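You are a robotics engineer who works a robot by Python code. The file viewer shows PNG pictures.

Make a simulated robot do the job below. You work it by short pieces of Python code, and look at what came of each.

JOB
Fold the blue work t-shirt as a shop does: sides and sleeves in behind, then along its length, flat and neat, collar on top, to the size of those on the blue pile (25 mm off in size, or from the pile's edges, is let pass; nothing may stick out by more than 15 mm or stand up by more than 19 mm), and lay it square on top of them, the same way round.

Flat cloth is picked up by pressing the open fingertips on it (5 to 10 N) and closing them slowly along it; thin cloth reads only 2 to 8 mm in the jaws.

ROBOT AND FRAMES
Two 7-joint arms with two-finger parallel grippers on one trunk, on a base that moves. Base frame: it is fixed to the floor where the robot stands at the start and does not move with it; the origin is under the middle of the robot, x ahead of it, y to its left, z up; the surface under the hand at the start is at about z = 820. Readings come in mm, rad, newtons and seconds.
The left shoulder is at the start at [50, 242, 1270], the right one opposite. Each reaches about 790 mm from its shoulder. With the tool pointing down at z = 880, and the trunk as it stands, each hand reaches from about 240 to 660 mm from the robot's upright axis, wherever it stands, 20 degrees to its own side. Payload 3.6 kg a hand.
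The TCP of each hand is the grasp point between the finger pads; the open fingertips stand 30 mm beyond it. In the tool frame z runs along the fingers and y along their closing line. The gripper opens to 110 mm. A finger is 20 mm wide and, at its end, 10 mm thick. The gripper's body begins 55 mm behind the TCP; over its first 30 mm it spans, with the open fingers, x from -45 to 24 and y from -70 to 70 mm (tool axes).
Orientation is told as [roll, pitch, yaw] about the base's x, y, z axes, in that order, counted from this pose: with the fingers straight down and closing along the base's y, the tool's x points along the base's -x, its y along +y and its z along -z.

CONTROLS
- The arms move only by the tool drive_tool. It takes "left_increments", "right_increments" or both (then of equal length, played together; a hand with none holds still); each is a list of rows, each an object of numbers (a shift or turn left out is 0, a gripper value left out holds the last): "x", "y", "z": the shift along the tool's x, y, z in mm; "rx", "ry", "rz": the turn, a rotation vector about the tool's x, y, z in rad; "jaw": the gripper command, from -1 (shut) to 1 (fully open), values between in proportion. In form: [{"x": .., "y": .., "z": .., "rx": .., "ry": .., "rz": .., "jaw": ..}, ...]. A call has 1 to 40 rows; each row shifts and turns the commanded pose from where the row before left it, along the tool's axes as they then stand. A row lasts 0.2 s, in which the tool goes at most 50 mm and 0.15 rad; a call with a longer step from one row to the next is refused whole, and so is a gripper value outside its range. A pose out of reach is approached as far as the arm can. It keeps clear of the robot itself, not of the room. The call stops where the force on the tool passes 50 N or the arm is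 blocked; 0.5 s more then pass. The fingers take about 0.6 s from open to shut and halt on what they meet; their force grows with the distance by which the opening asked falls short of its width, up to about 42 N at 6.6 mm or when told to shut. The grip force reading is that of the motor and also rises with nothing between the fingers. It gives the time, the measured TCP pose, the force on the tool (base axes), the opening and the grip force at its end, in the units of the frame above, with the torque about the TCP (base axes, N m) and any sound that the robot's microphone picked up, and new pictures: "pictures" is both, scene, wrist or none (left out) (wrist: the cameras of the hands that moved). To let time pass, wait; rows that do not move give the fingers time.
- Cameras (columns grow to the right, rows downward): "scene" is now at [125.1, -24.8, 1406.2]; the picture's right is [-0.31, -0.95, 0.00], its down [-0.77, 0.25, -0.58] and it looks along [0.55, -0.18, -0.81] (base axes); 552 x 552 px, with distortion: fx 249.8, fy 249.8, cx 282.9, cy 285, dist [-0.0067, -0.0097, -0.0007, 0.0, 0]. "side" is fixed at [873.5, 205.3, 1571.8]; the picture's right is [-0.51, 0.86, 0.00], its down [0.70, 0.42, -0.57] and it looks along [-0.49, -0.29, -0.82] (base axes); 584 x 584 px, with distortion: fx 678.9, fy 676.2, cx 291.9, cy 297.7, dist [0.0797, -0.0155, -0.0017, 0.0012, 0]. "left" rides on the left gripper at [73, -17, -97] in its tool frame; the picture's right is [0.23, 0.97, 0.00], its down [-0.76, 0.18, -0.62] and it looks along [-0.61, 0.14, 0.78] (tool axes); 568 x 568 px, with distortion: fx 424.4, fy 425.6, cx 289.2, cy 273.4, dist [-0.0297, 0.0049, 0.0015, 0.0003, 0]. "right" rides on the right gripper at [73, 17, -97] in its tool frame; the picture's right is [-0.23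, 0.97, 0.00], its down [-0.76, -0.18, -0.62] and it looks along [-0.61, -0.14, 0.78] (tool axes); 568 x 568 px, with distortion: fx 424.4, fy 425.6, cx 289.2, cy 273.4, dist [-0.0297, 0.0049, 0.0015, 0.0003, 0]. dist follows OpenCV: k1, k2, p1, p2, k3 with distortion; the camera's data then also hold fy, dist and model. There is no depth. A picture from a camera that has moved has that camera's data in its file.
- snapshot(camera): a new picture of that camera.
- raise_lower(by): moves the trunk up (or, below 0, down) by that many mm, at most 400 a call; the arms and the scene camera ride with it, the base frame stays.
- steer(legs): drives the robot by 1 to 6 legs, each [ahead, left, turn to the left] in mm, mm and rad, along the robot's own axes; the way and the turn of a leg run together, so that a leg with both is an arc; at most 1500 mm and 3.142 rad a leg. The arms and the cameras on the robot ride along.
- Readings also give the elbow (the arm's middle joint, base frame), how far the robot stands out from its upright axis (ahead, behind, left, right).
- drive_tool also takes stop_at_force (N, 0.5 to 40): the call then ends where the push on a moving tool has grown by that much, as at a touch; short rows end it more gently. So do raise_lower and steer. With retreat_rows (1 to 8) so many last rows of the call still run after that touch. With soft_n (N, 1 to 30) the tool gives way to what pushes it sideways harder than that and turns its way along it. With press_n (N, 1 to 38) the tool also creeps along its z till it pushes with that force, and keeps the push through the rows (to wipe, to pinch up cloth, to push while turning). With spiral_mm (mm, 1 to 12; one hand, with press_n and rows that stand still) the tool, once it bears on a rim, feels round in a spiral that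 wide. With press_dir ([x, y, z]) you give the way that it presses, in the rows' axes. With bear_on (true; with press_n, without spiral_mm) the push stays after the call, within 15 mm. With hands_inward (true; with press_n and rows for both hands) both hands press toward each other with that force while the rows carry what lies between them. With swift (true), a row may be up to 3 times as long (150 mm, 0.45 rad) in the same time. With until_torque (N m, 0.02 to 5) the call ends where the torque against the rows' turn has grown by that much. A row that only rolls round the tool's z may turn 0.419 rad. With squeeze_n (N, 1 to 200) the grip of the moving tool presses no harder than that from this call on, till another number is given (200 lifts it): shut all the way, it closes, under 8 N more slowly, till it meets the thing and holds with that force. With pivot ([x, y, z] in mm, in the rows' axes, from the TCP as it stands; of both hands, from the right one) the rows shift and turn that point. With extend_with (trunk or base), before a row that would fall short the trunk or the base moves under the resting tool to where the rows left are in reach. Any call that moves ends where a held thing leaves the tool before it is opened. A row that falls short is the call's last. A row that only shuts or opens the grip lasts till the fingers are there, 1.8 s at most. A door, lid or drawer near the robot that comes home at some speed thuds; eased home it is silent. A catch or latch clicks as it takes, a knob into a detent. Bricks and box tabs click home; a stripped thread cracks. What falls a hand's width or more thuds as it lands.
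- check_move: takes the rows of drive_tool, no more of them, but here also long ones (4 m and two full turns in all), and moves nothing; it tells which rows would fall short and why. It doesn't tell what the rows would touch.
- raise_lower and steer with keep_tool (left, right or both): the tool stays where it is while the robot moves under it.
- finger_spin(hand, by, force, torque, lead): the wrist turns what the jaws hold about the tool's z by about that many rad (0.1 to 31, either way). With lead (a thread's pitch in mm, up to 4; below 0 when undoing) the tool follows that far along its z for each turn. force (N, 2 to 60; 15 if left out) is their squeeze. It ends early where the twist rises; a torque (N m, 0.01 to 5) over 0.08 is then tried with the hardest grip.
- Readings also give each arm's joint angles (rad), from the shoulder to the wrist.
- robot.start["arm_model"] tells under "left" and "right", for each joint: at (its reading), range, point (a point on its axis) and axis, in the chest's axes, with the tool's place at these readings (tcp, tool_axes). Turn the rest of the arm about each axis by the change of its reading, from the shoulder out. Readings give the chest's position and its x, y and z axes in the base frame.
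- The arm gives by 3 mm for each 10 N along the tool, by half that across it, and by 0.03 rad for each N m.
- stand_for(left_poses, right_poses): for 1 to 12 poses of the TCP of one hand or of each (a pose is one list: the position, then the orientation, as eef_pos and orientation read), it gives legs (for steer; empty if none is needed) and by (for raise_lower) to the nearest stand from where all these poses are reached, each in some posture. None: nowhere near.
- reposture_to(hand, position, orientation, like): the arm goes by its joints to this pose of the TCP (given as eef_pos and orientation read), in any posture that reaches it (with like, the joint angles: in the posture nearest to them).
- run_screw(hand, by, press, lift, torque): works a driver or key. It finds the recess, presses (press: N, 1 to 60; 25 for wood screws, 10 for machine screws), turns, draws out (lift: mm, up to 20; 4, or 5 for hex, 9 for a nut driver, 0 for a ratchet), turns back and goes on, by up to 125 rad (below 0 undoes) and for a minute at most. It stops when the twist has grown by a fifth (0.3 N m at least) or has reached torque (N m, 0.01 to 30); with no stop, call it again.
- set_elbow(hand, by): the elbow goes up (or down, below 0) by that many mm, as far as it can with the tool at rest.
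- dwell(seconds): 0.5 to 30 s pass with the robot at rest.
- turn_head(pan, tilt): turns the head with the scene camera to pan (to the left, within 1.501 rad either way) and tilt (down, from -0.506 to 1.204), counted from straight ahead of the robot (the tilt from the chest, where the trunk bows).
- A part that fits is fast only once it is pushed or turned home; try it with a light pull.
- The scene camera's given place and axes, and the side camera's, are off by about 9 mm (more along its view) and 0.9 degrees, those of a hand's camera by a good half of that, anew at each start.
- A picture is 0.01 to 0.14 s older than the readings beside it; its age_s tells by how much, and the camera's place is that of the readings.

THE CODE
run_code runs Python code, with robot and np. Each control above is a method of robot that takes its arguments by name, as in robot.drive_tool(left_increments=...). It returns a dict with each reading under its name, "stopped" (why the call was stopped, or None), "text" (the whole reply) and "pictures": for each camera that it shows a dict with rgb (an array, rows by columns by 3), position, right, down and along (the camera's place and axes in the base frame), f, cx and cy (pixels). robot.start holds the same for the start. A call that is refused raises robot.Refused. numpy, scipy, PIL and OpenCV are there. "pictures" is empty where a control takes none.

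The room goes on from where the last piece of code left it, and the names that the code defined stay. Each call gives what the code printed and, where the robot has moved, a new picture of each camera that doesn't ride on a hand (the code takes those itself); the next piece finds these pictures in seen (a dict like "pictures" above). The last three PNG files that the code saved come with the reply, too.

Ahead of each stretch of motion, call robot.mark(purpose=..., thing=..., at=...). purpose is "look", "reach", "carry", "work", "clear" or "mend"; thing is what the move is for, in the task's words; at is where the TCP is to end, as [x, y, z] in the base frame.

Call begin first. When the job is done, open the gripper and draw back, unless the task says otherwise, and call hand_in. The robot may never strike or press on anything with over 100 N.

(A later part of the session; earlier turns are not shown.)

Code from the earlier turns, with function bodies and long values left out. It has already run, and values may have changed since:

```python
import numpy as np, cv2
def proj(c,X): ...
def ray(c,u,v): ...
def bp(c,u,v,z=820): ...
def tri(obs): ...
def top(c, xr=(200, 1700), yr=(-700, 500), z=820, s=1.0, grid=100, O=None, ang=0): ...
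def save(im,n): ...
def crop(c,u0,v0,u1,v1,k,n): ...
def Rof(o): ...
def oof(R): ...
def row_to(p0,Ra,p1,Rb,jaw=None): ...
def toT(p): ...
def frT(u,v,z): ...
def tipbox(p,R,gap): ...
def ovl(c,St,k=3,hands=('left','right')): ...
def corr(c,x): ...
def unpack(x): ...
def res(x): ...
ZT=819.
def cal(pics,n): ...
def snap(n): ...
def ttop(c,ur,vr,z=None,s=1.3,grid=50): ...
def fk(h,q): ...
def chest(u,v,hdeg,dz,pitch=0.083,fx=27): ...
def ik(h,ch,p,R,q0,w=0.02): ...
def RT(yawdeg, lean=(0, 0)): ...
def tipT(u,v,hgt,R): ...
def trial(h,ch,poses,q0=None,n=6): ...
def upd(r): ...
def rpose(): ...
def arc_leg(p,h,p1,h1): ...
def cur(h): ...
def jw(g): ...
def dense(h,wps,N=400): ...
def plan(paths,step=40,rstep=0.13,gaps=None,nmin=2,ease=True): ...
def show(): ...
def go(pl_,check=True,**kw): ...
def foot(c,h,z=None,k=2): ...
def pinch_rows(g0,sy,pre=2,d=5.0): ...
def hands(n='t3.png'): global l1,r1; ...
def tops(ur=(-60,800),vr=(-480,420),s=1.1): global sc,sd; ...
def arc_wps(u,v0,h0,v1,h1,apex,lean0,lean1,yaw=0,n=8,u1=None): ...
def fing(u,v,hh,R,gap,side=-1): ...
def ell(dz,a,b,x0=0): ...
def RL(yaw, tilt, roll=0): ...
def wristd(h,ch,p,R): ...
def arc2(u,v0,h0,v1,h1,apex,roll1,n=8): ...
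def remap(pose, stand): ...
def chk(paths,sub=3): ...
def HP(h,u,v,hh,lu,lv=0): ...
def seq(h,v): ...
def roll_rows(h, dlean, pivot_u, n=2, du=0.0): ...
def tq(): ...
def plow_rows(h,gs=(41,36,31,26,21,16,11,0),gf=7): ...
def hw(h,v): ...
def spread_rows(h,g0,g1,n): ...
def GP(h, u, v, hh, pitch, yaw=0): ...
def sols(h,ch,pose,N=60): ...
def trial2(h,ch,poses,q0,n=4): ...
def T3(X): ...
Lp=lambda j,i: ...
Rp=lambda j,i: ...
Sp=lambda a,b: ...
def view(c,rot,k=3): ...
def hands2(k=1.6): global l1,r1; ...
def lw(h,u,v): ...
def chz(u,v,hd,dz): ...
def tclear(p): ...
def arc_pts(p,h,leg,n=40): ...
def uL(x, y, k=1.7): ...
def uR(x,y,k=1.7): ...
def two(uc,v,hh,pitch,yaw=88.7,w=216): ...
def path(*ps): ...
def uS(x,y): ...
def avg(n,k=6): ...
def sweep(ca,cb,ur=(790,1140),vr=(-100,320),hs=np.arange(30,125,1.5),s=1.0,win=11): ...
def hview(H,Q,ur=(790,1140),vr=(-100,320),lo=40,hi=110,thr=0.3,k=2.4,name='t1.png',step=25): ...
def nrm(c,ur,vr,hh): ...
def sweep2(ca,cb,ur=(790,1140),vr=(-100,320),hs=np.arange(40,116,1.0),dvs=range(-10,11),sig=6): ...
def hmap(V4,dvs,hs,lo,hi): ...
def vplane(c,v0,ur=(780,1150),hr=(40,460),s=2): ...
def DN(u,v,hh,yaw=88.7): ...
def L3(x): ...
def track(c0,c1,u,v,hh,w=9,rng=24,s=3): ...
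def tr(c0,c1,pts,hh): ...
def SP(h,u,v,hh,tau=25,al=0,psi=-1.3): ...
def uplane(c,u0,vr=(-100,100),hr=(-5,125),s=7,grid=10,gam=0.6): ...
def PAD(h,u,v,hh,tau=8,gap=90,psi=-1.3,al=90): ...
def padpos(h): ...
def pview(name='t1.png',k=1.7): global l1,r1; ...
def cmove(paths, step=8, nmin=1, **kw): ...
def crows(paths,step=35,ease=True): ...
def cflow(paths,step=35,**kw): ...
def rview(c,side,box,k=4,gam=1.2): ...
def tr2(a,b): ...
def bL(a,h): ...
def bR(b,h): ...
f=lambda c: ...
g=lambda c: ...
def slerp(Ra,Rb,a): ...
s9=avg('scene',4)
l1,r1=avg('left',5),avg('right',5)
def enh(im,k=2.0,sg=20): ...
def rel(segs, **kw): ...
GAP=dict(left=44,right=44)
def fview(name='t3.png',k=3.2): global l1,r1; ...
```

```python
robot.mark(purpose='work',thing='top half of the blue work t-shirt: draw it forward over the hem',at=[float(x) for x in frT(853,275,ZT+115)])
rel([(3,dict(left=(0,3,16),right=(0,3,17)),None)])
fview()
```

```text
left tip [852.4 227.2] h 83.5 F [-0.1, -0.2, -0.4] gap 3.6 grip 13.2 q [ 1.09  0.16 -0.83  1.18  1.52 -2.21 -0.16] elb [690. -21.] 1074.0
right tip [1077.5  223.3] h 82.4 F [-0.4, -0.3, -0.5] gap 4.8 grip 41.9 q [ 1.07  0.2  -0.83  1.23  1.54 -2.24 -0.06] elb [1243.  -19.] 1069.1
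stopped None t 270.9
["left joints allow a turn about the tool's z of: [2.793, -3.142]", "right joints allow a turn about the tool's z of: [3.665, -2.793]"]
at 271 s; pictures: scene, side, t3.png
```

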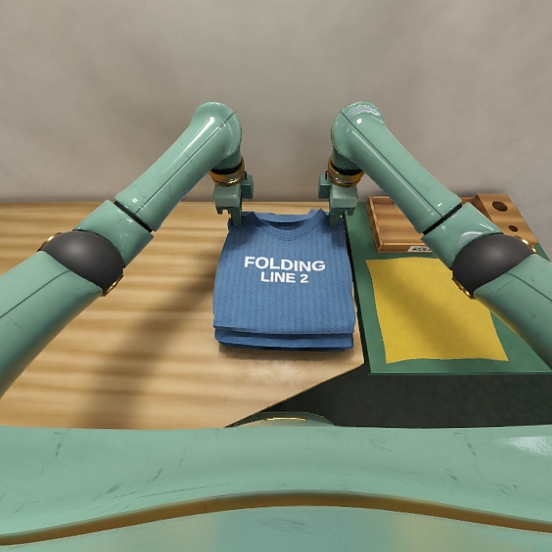

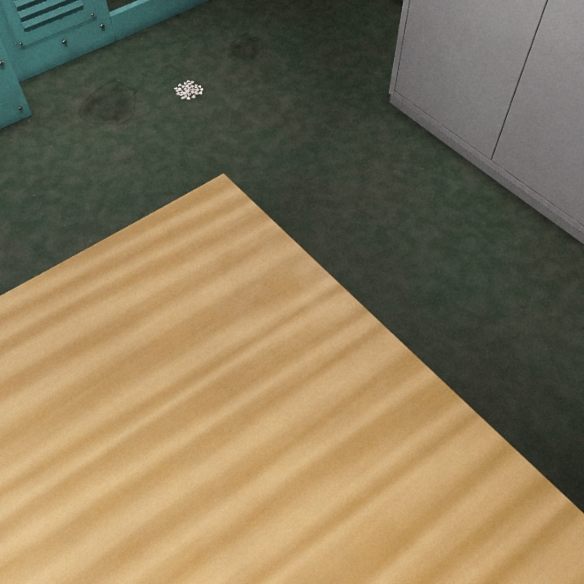

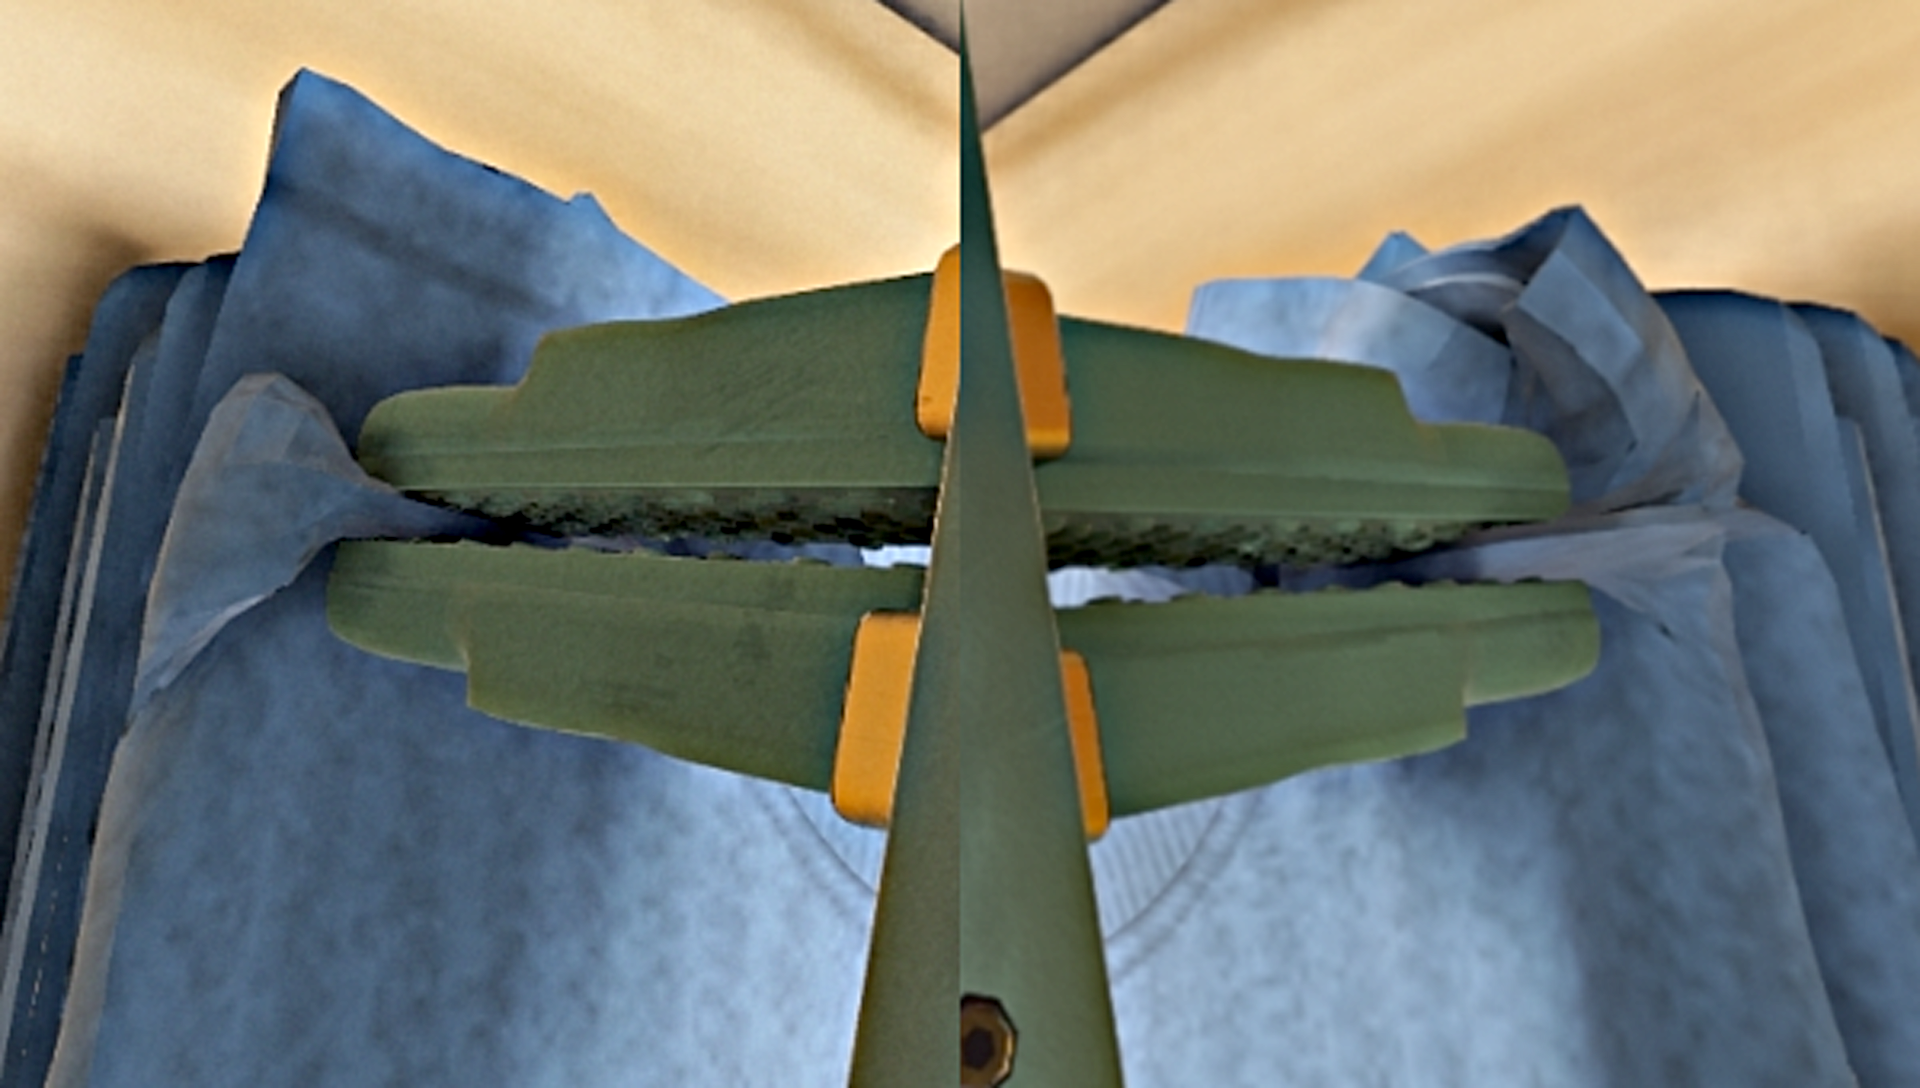

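```python
robot.mark(purpose='mend',thing='right shoulder of the blue work t-shirt: hem caught in the pinch',at=[float(x) for x in frT(1078,237,ZT+97)])
GAP['right']=5
rel([(3,dict(right=(0,-2,-17)),None),(1,dict(right=(0,4,0)),dict(right=13)),(6,dict(right=(0.3,13,-0.3)),dict(right=39))])
fview()
```

```text
left tip [852.5 227.1] h 83.6 F [-0.2, -0.2, -0.3] gap 3.6 grip 13.5 q [ 1.09  0.16 -0.83  1.18  1.52 -2.21 -0.16] elb [690. -21.] 1074.0
right tip [1078.3  238. ] h 65.5 F [-0.6, -1.6, 2.0] gap 36.7 grip 0.8 q [ 1.08  0.16 -0.83  1.1   1.44 -2.13 -0.18] elb [1232.  -17.] 1071.8
stopped None t 273.3
["right joints allow a turn about the tool's z of: [3.665, -2.793]"]
at 273 s; pictures: scene, side, t3.png
```

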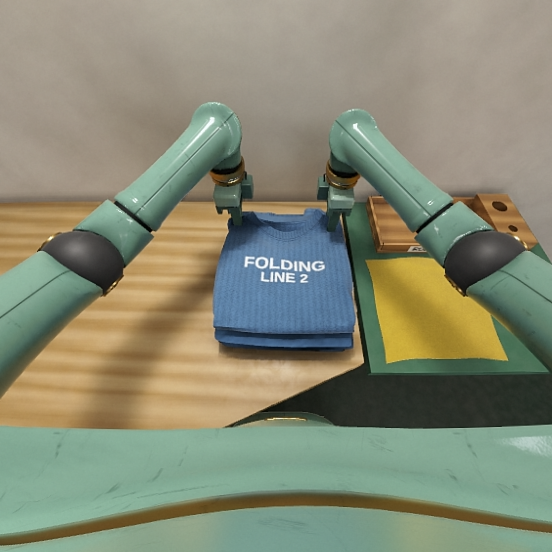

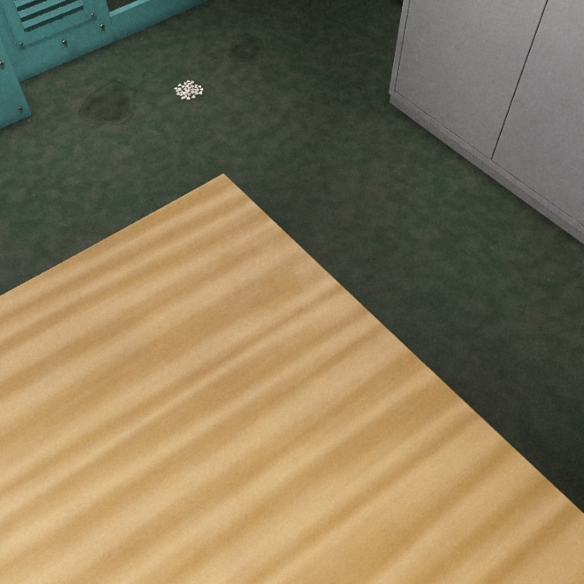

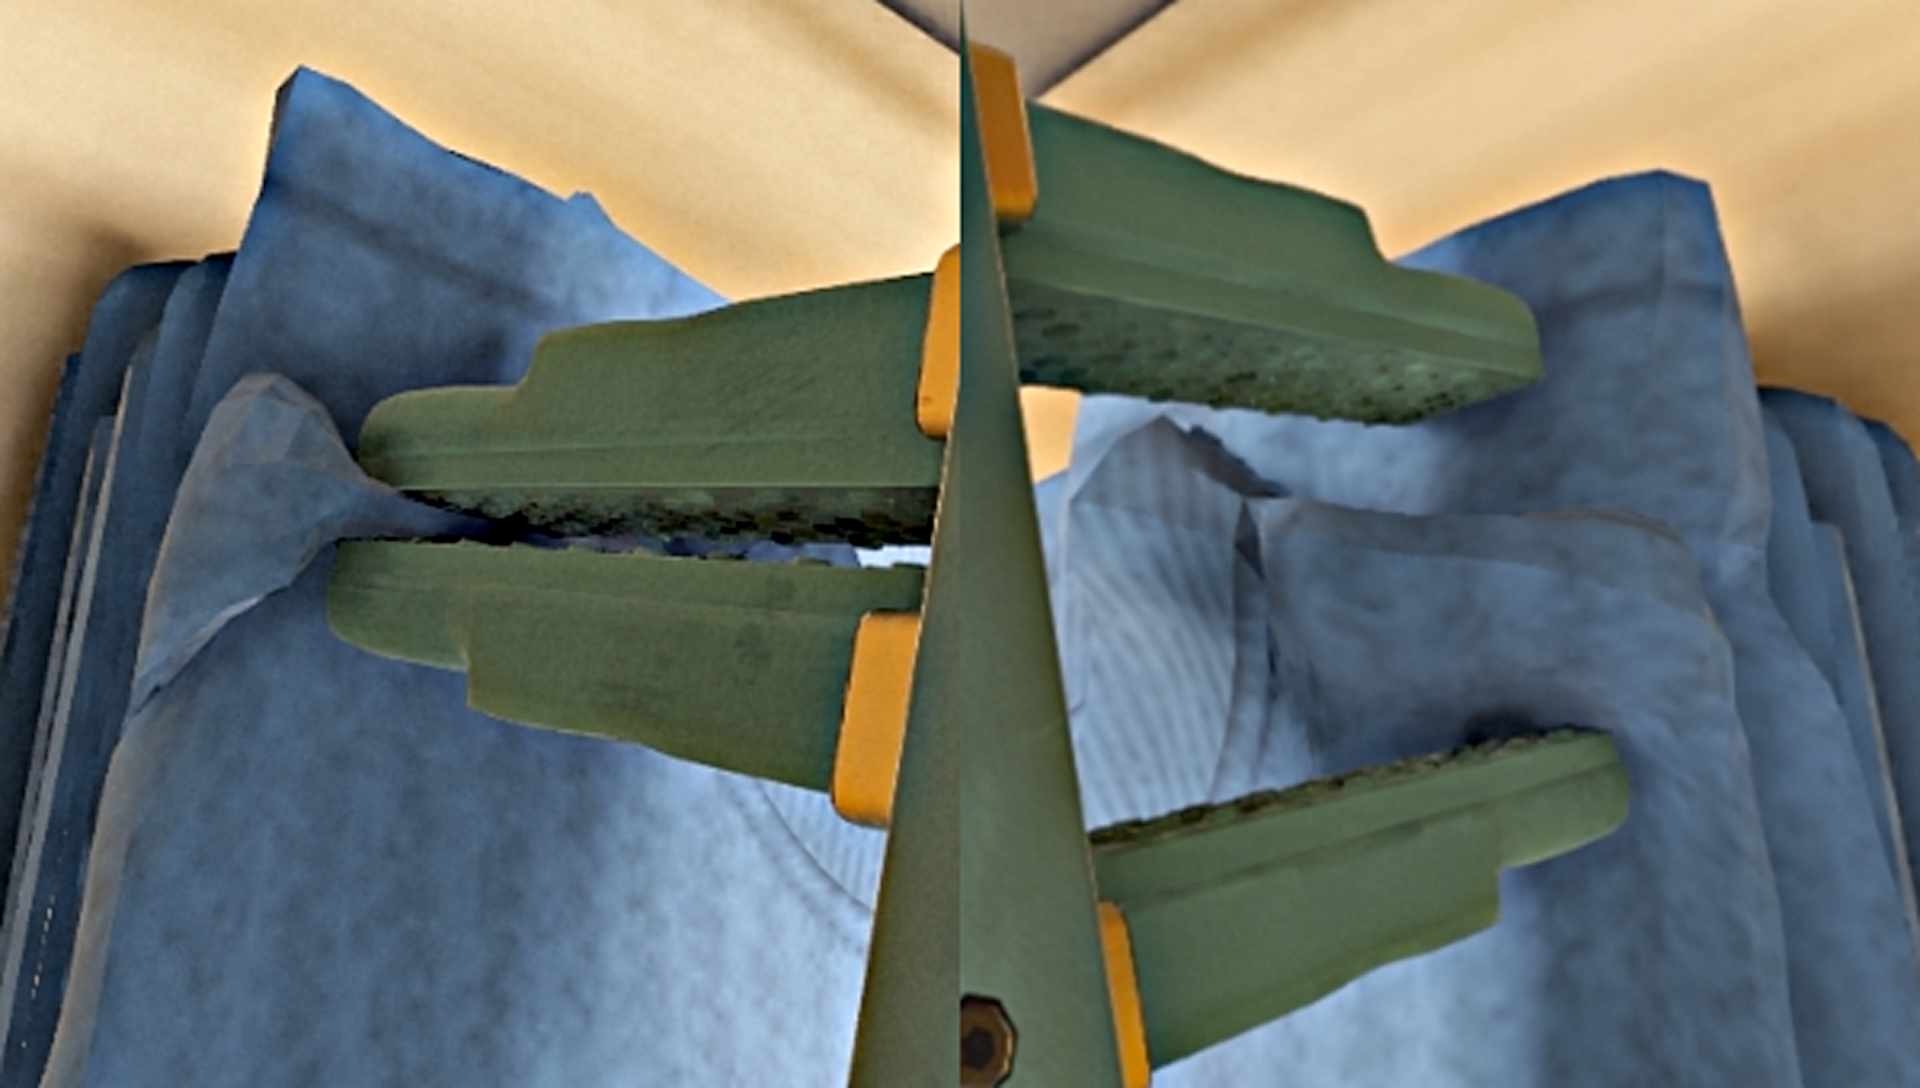

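```python
robot.mark(purpose='reach',thing='right shoulder corner of the blue work t-shirt',at=[float(x) for x in frT(1077,223,ZT+97)])
GAP['right']=37
rel([(2,dict(right=(0,-1,15)),None),(2,dict(right=(-1,-14,0)),dict(right=31)),(3,dict(right=(0,0,-14.5)),None)])
fview()
```

```text
left tip [852.5 227.3] h 83.5 F [-0.2, -0.5, -0.4] gap 3.6 grip 13.9 q [ 1.09  0.16 -0.83  1.18  1.52 -2.21 -0.16] elb [690. -21.] 1074.0
right tip [1078.1  223.5] h 66.2 F [0.2, 0.6, 2.1] gap 31.0 grip 0.1 q [ 1.05  0.19 -0.84  1.2   1.49 -2.18 -0.1 ] elb [1240.  -22.] 1064.1
stopped None t 275.0
["right joints allow a turn about the tool's z of: [3.142, -2.793]"]
at 275 s; pictures: scene, side, t3.png
```

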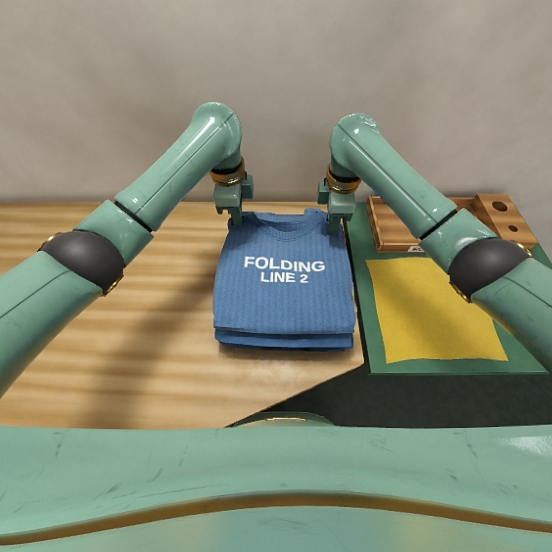

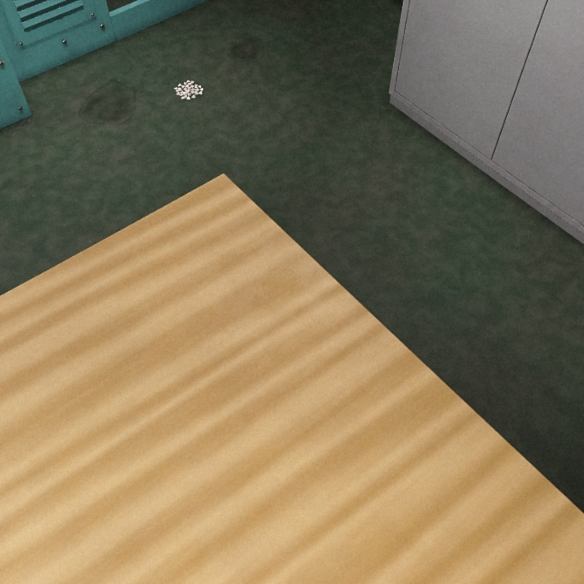

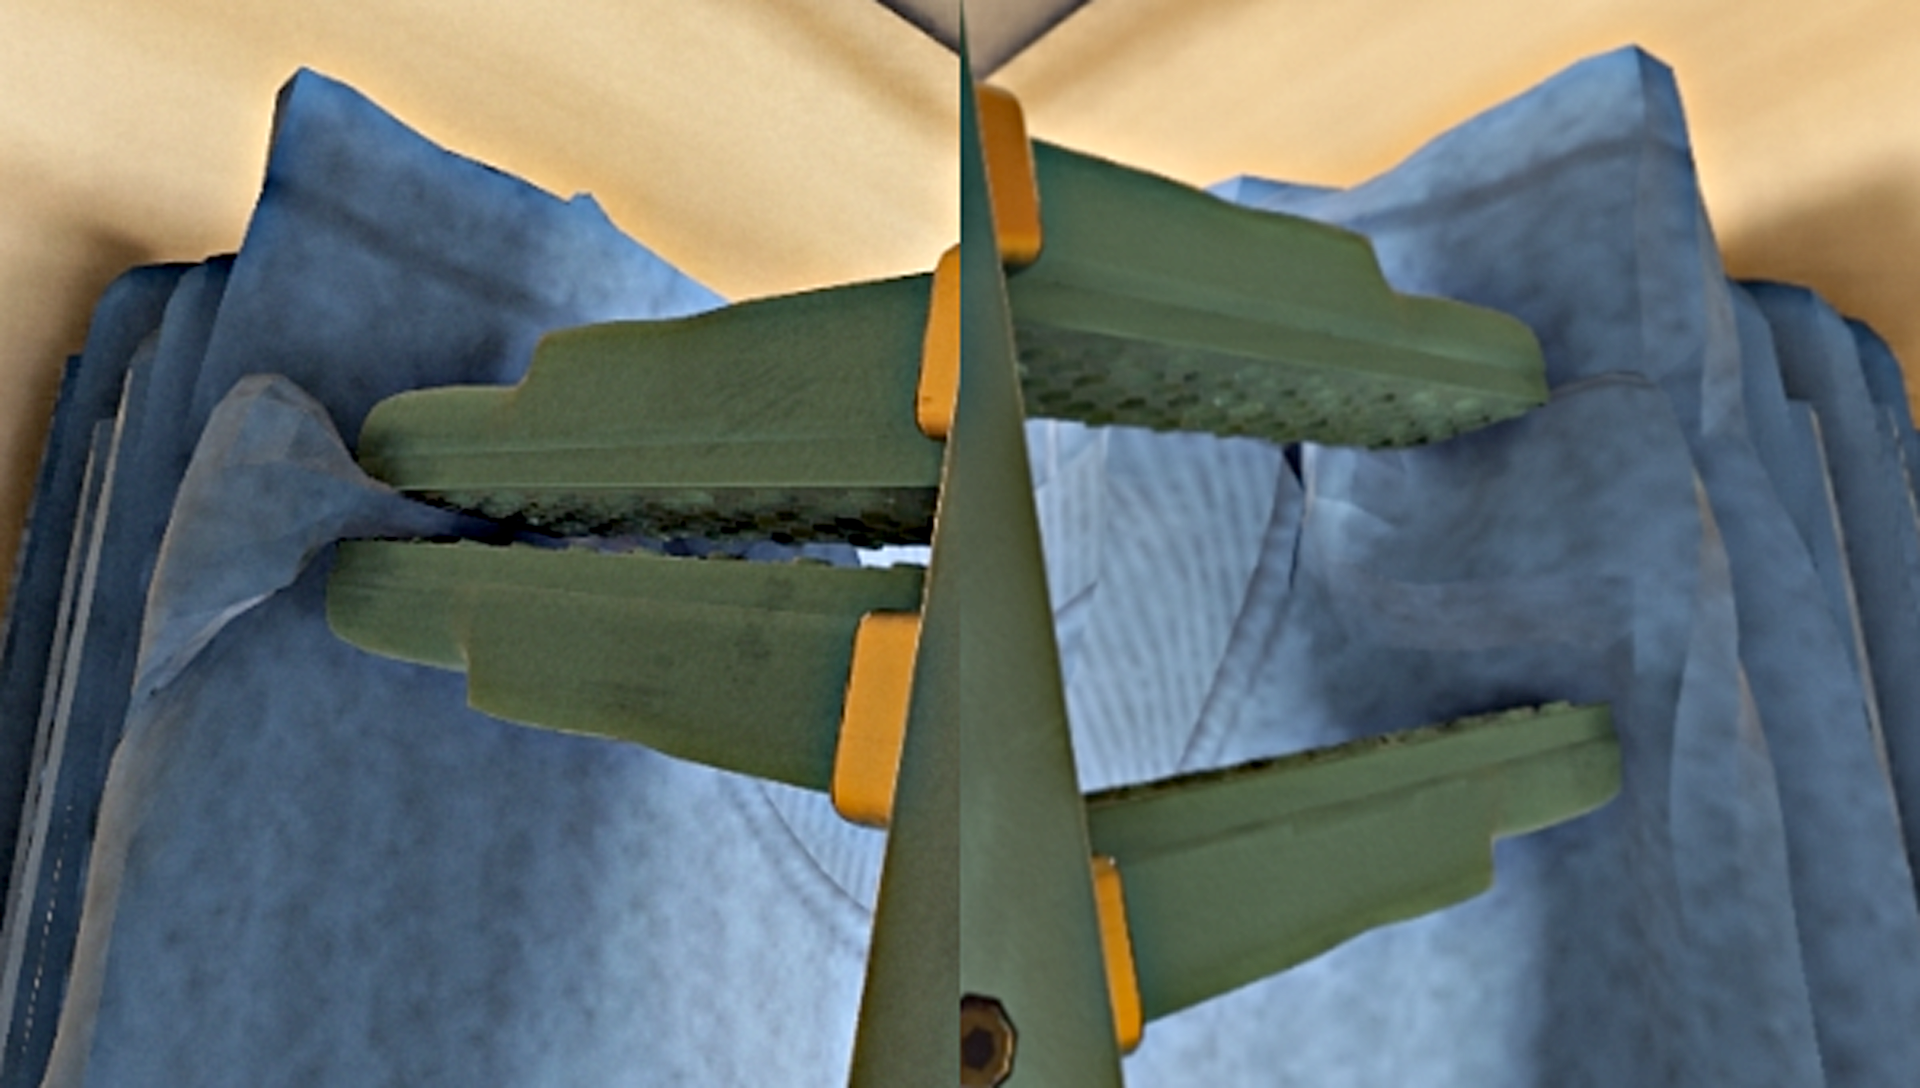

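```python
rel([(4,dict(right=(0,-3,0)),dict(right=15))])
fview()
```

```text
left tip [852.5 227.3] h 83.4 F [-0.1, -0.4, -0.3] gap 3.6 grip 13.8 q [ 1.09  0.16 -0.83  1.18  1.52 -2.21 -0.16] elb [691. -21.] 1073.9
right tip [1077.7  221.5] h 66.0 F [0.6, 1.0, 2.7] gap 13.9 grip 1.3 q [ 1.04  0.19 -0.84  1.21  1.49 -2.19 -0.09] elb [1242.  -24.] 1062.9
stopped None t 276.9
["right joints allow a turn about the tool's z of: [3.142, -2.793]"]
at 277 s; pictures: scene, side, t3.png
```

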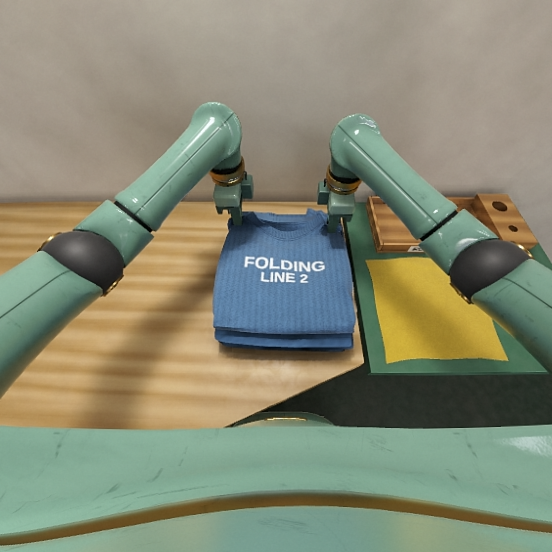

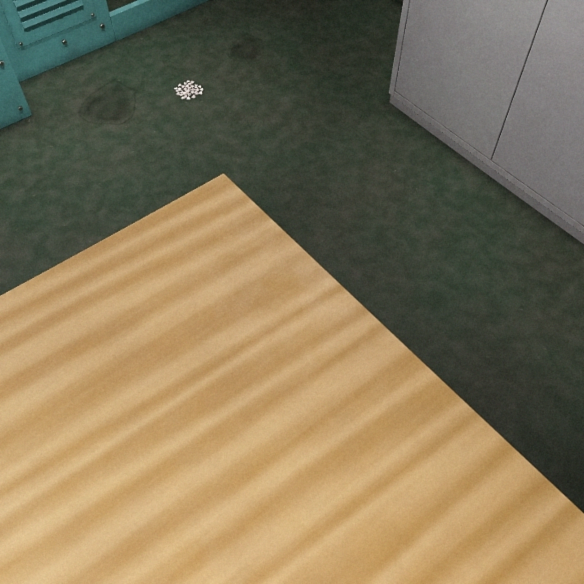

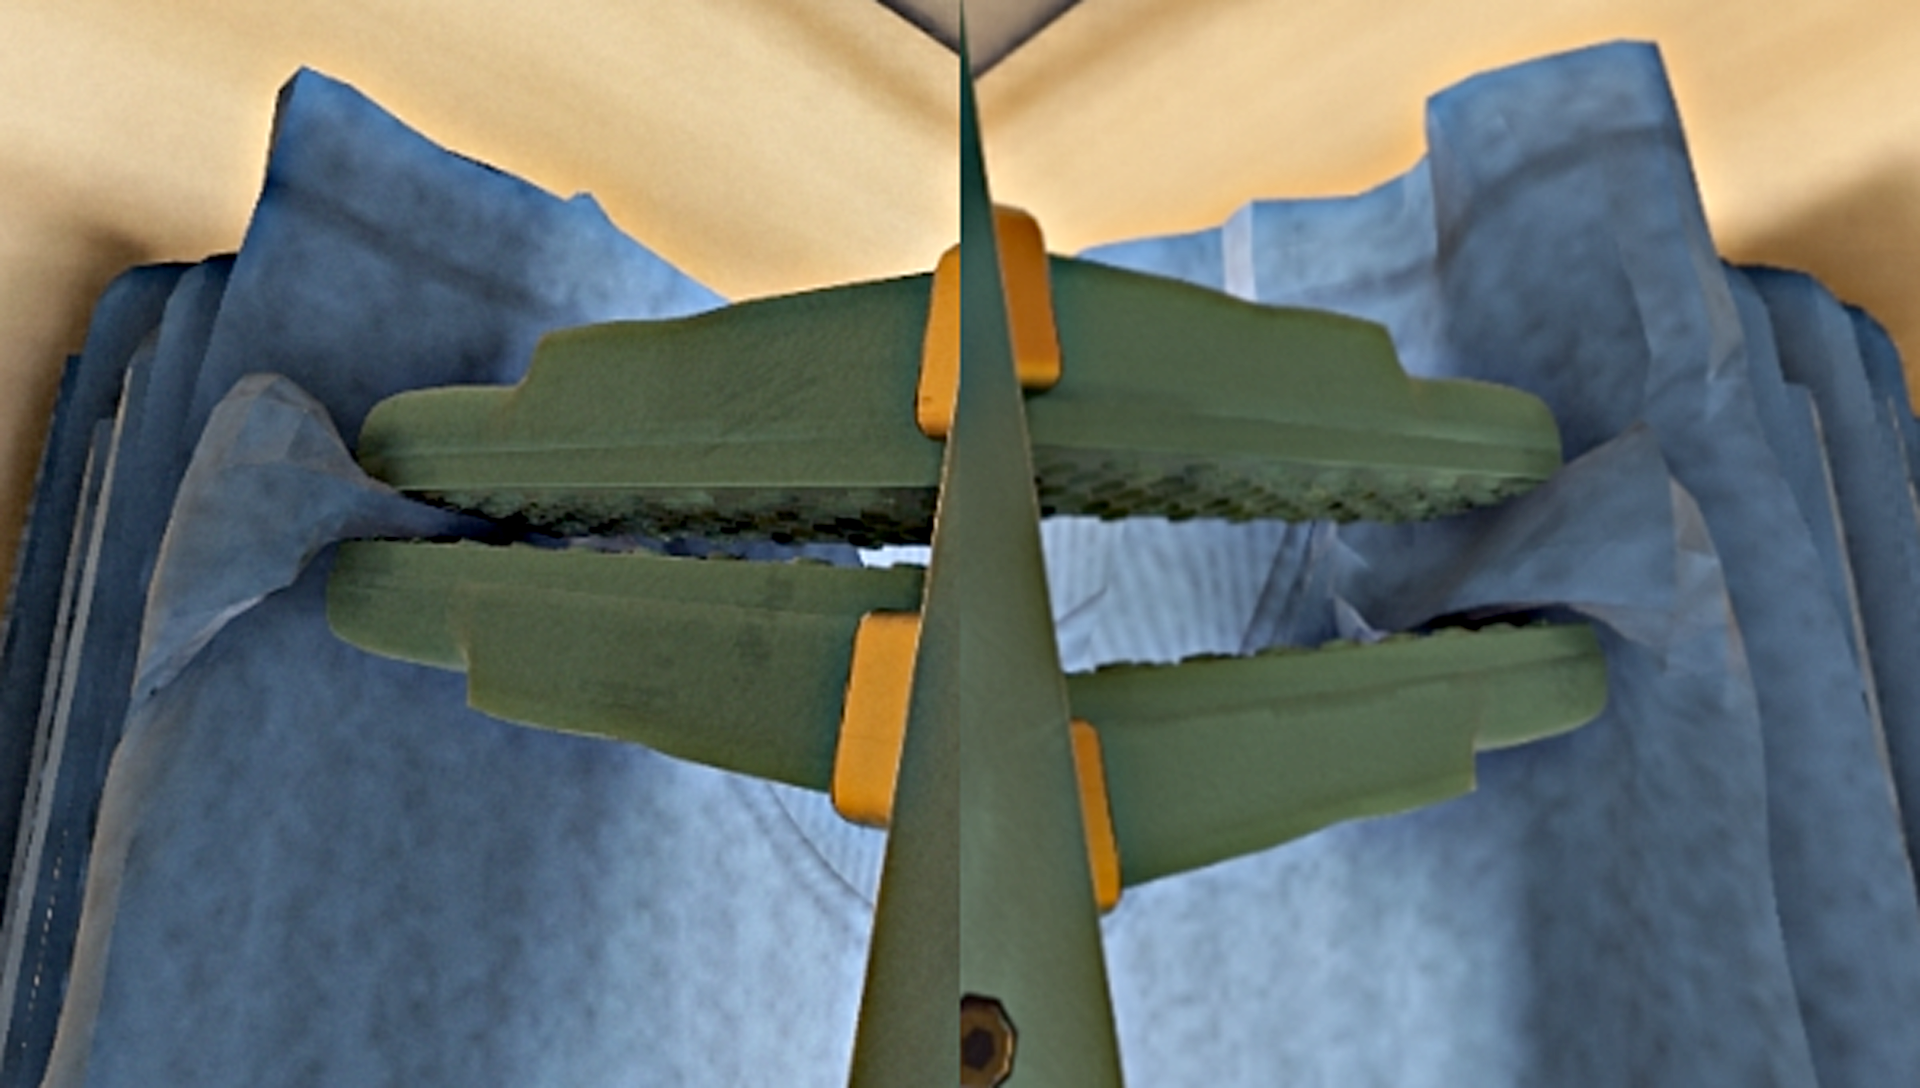

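```python
rel([(1,dict(right=(0,0,1.5)),None),(1,dict(right=(0,0,0)),dict(right=0)),(1,dict(right=(0,0,0)),None),(3,dict(right=(0,3,16)),None)])
fview()
s10=avg('scene',4); save(np.hstack([ttop(c_,(760,1170),(-130,350),z=ZT+72,s=1.9) for c_ in (s9,s10)]),'t1.png')
```

```text
left tip [852.5 227.4] h 83.5 F [-0.1, -0.3, -0.3] gap 3.6 grip 14.0 q [ 1.09  0.16 -0.83  1.18  1.52 -2.21 -0.16] elb [690. -21.] 1073.9
right tip [1077.3  223.1] h 83.0 F [-0.3, -0.3, -0.7] gap 3.6 grip 41.9 q [ 1.07  0.2  -0.83  1.23  1.54 -2.24 -0.05] elb [1243.  -19.] 1070.0
stopped None t 279.1
["right joints allow a turn about the tool's z of: [3.491, -2.793]"]
at 279 s; pictures: scene, side, t3.png, t1.png
```

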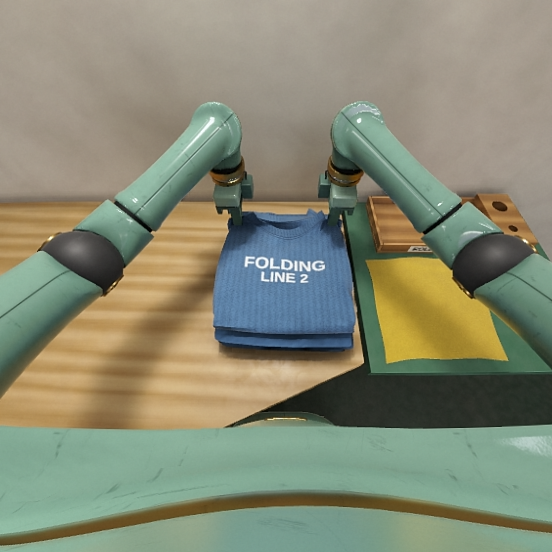

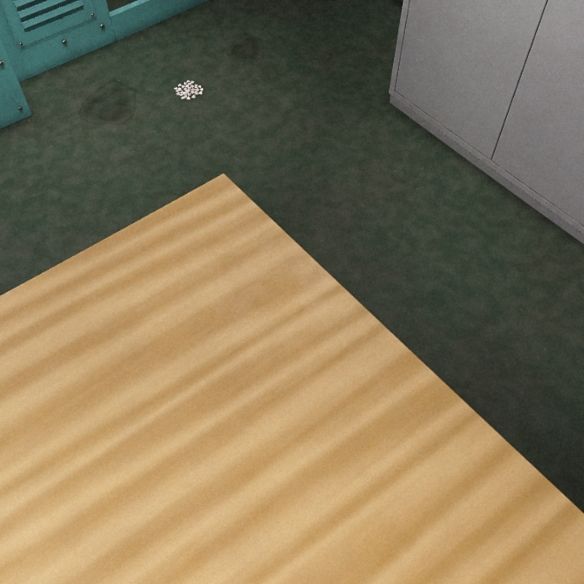

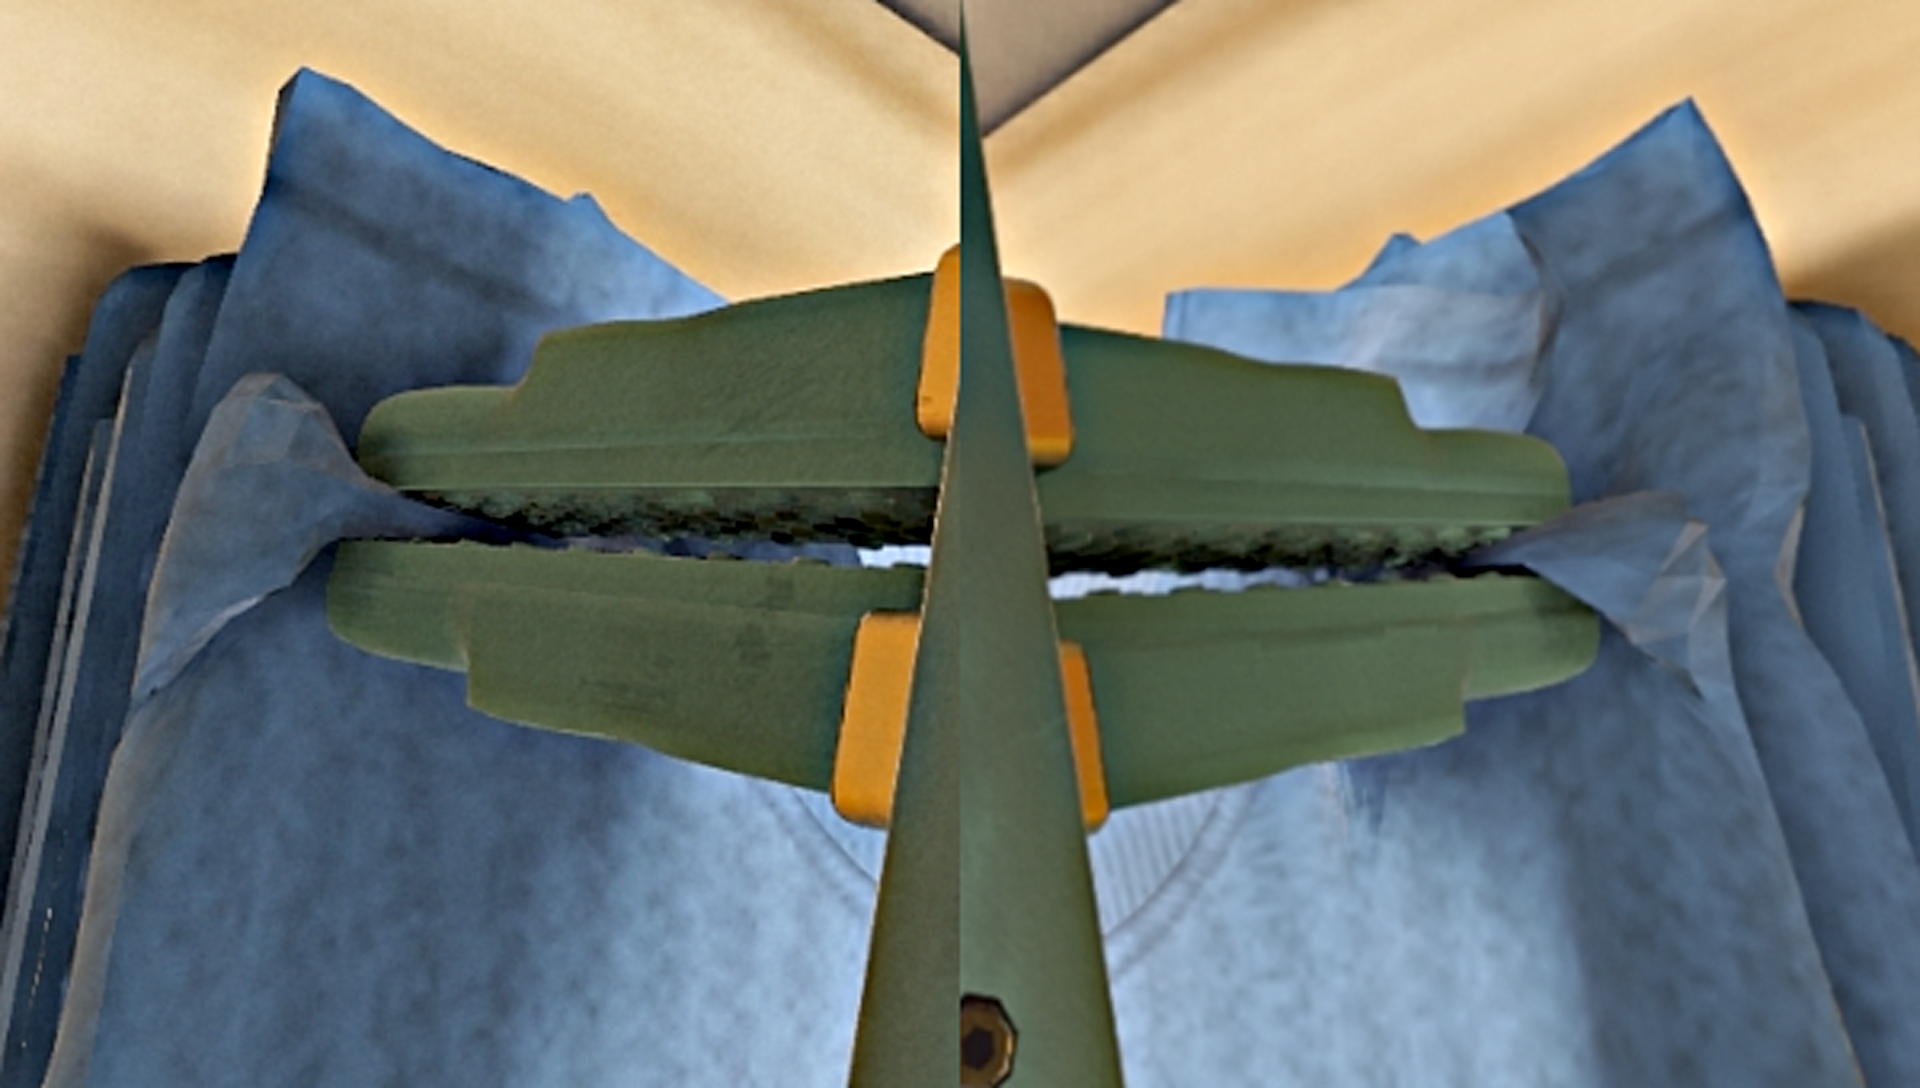

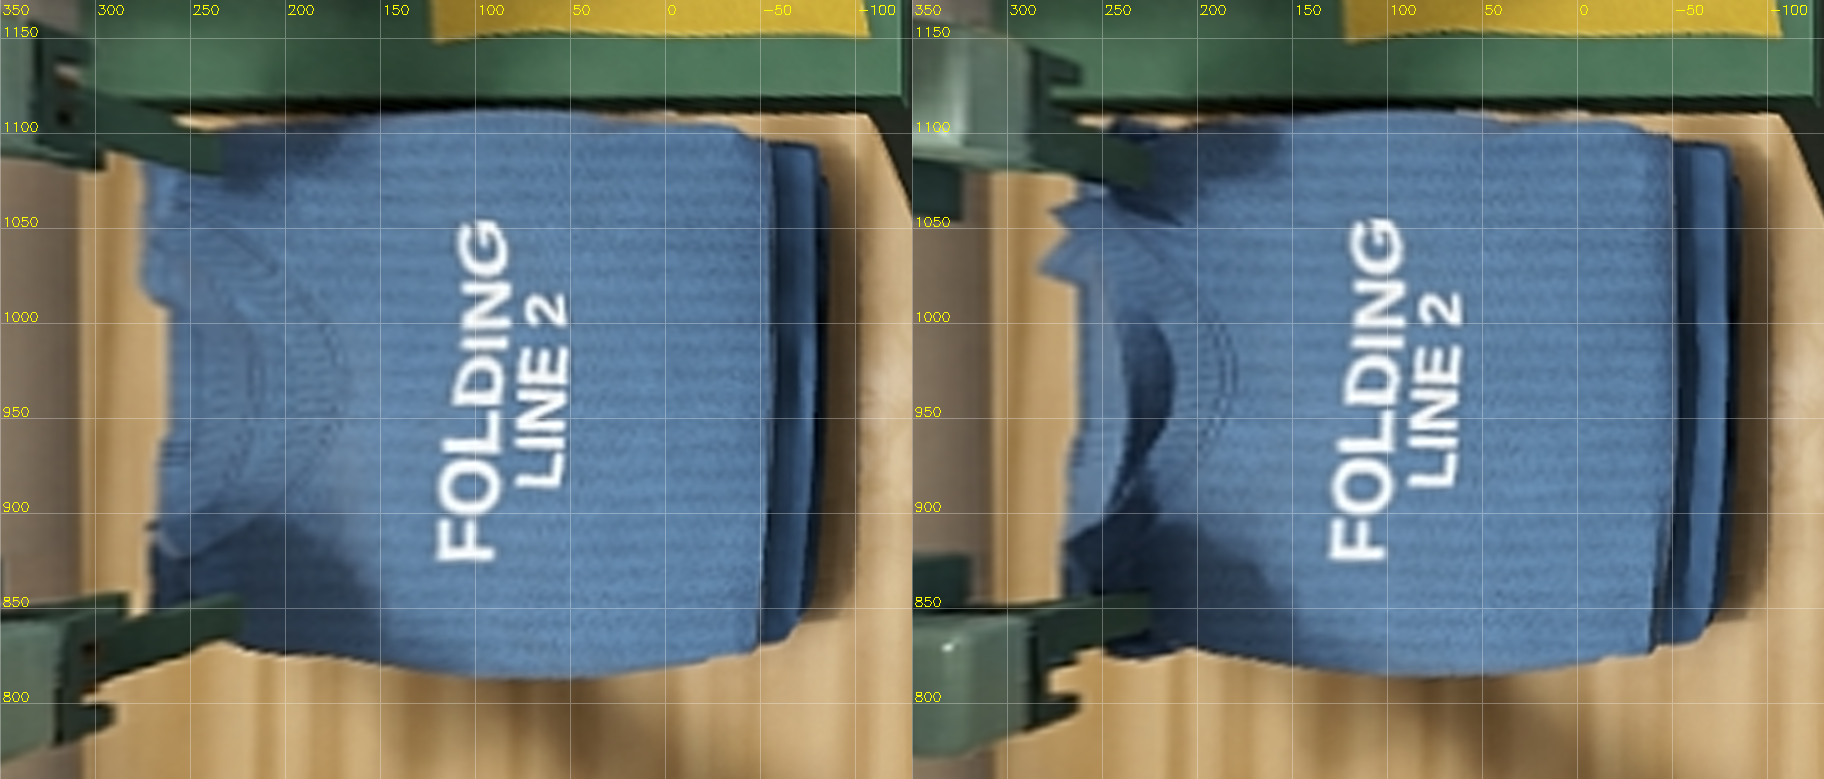

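```python
robot.mark(purpose='mend',thing='right shoulder of the blue work t-shirt: hem caught in the pinch',at=[float(x) for x in frT(1081,206,ZT+96)])
GAP['right']=4
rel([(3,dict(right=(0,-2,-17)),None),(1,dict(right=(0,3,0)),dict(right=13)),(4,dict(right=(0.3,7,-0.3)),dict(right=30)),
     (2,dict(right=(0,-1,16)),None),(2,dict(right=(3,-24,0)),dict(right=27)),(3,dict(right=(0,0,-16.5)),None)])
fview()
```

```text
left tip [852.5 227.1] h 83.7 F [0.0, -0.5, -0.2] gap 3.6 grip 14.0 q [ 1.09  0.16 -0.83  1.18  1.52 -2.21 -0.16] elb [690. -21.] 1073.0
right tip [1081.3  206.3] h 66.4 F [0.2, 0.0, 4.0] gap 26.9 grip 0.3 q [ 1.    0.23 -0.82  1.32  1.52 -2.25 -0.02] elb [1253.  -32.] 1052.0
stopped None t 282.5
["right joints allow a turn about the tool's z of: [2.967, -2.967]"]
at 283 s; pictures: scene, side, t3.png
```

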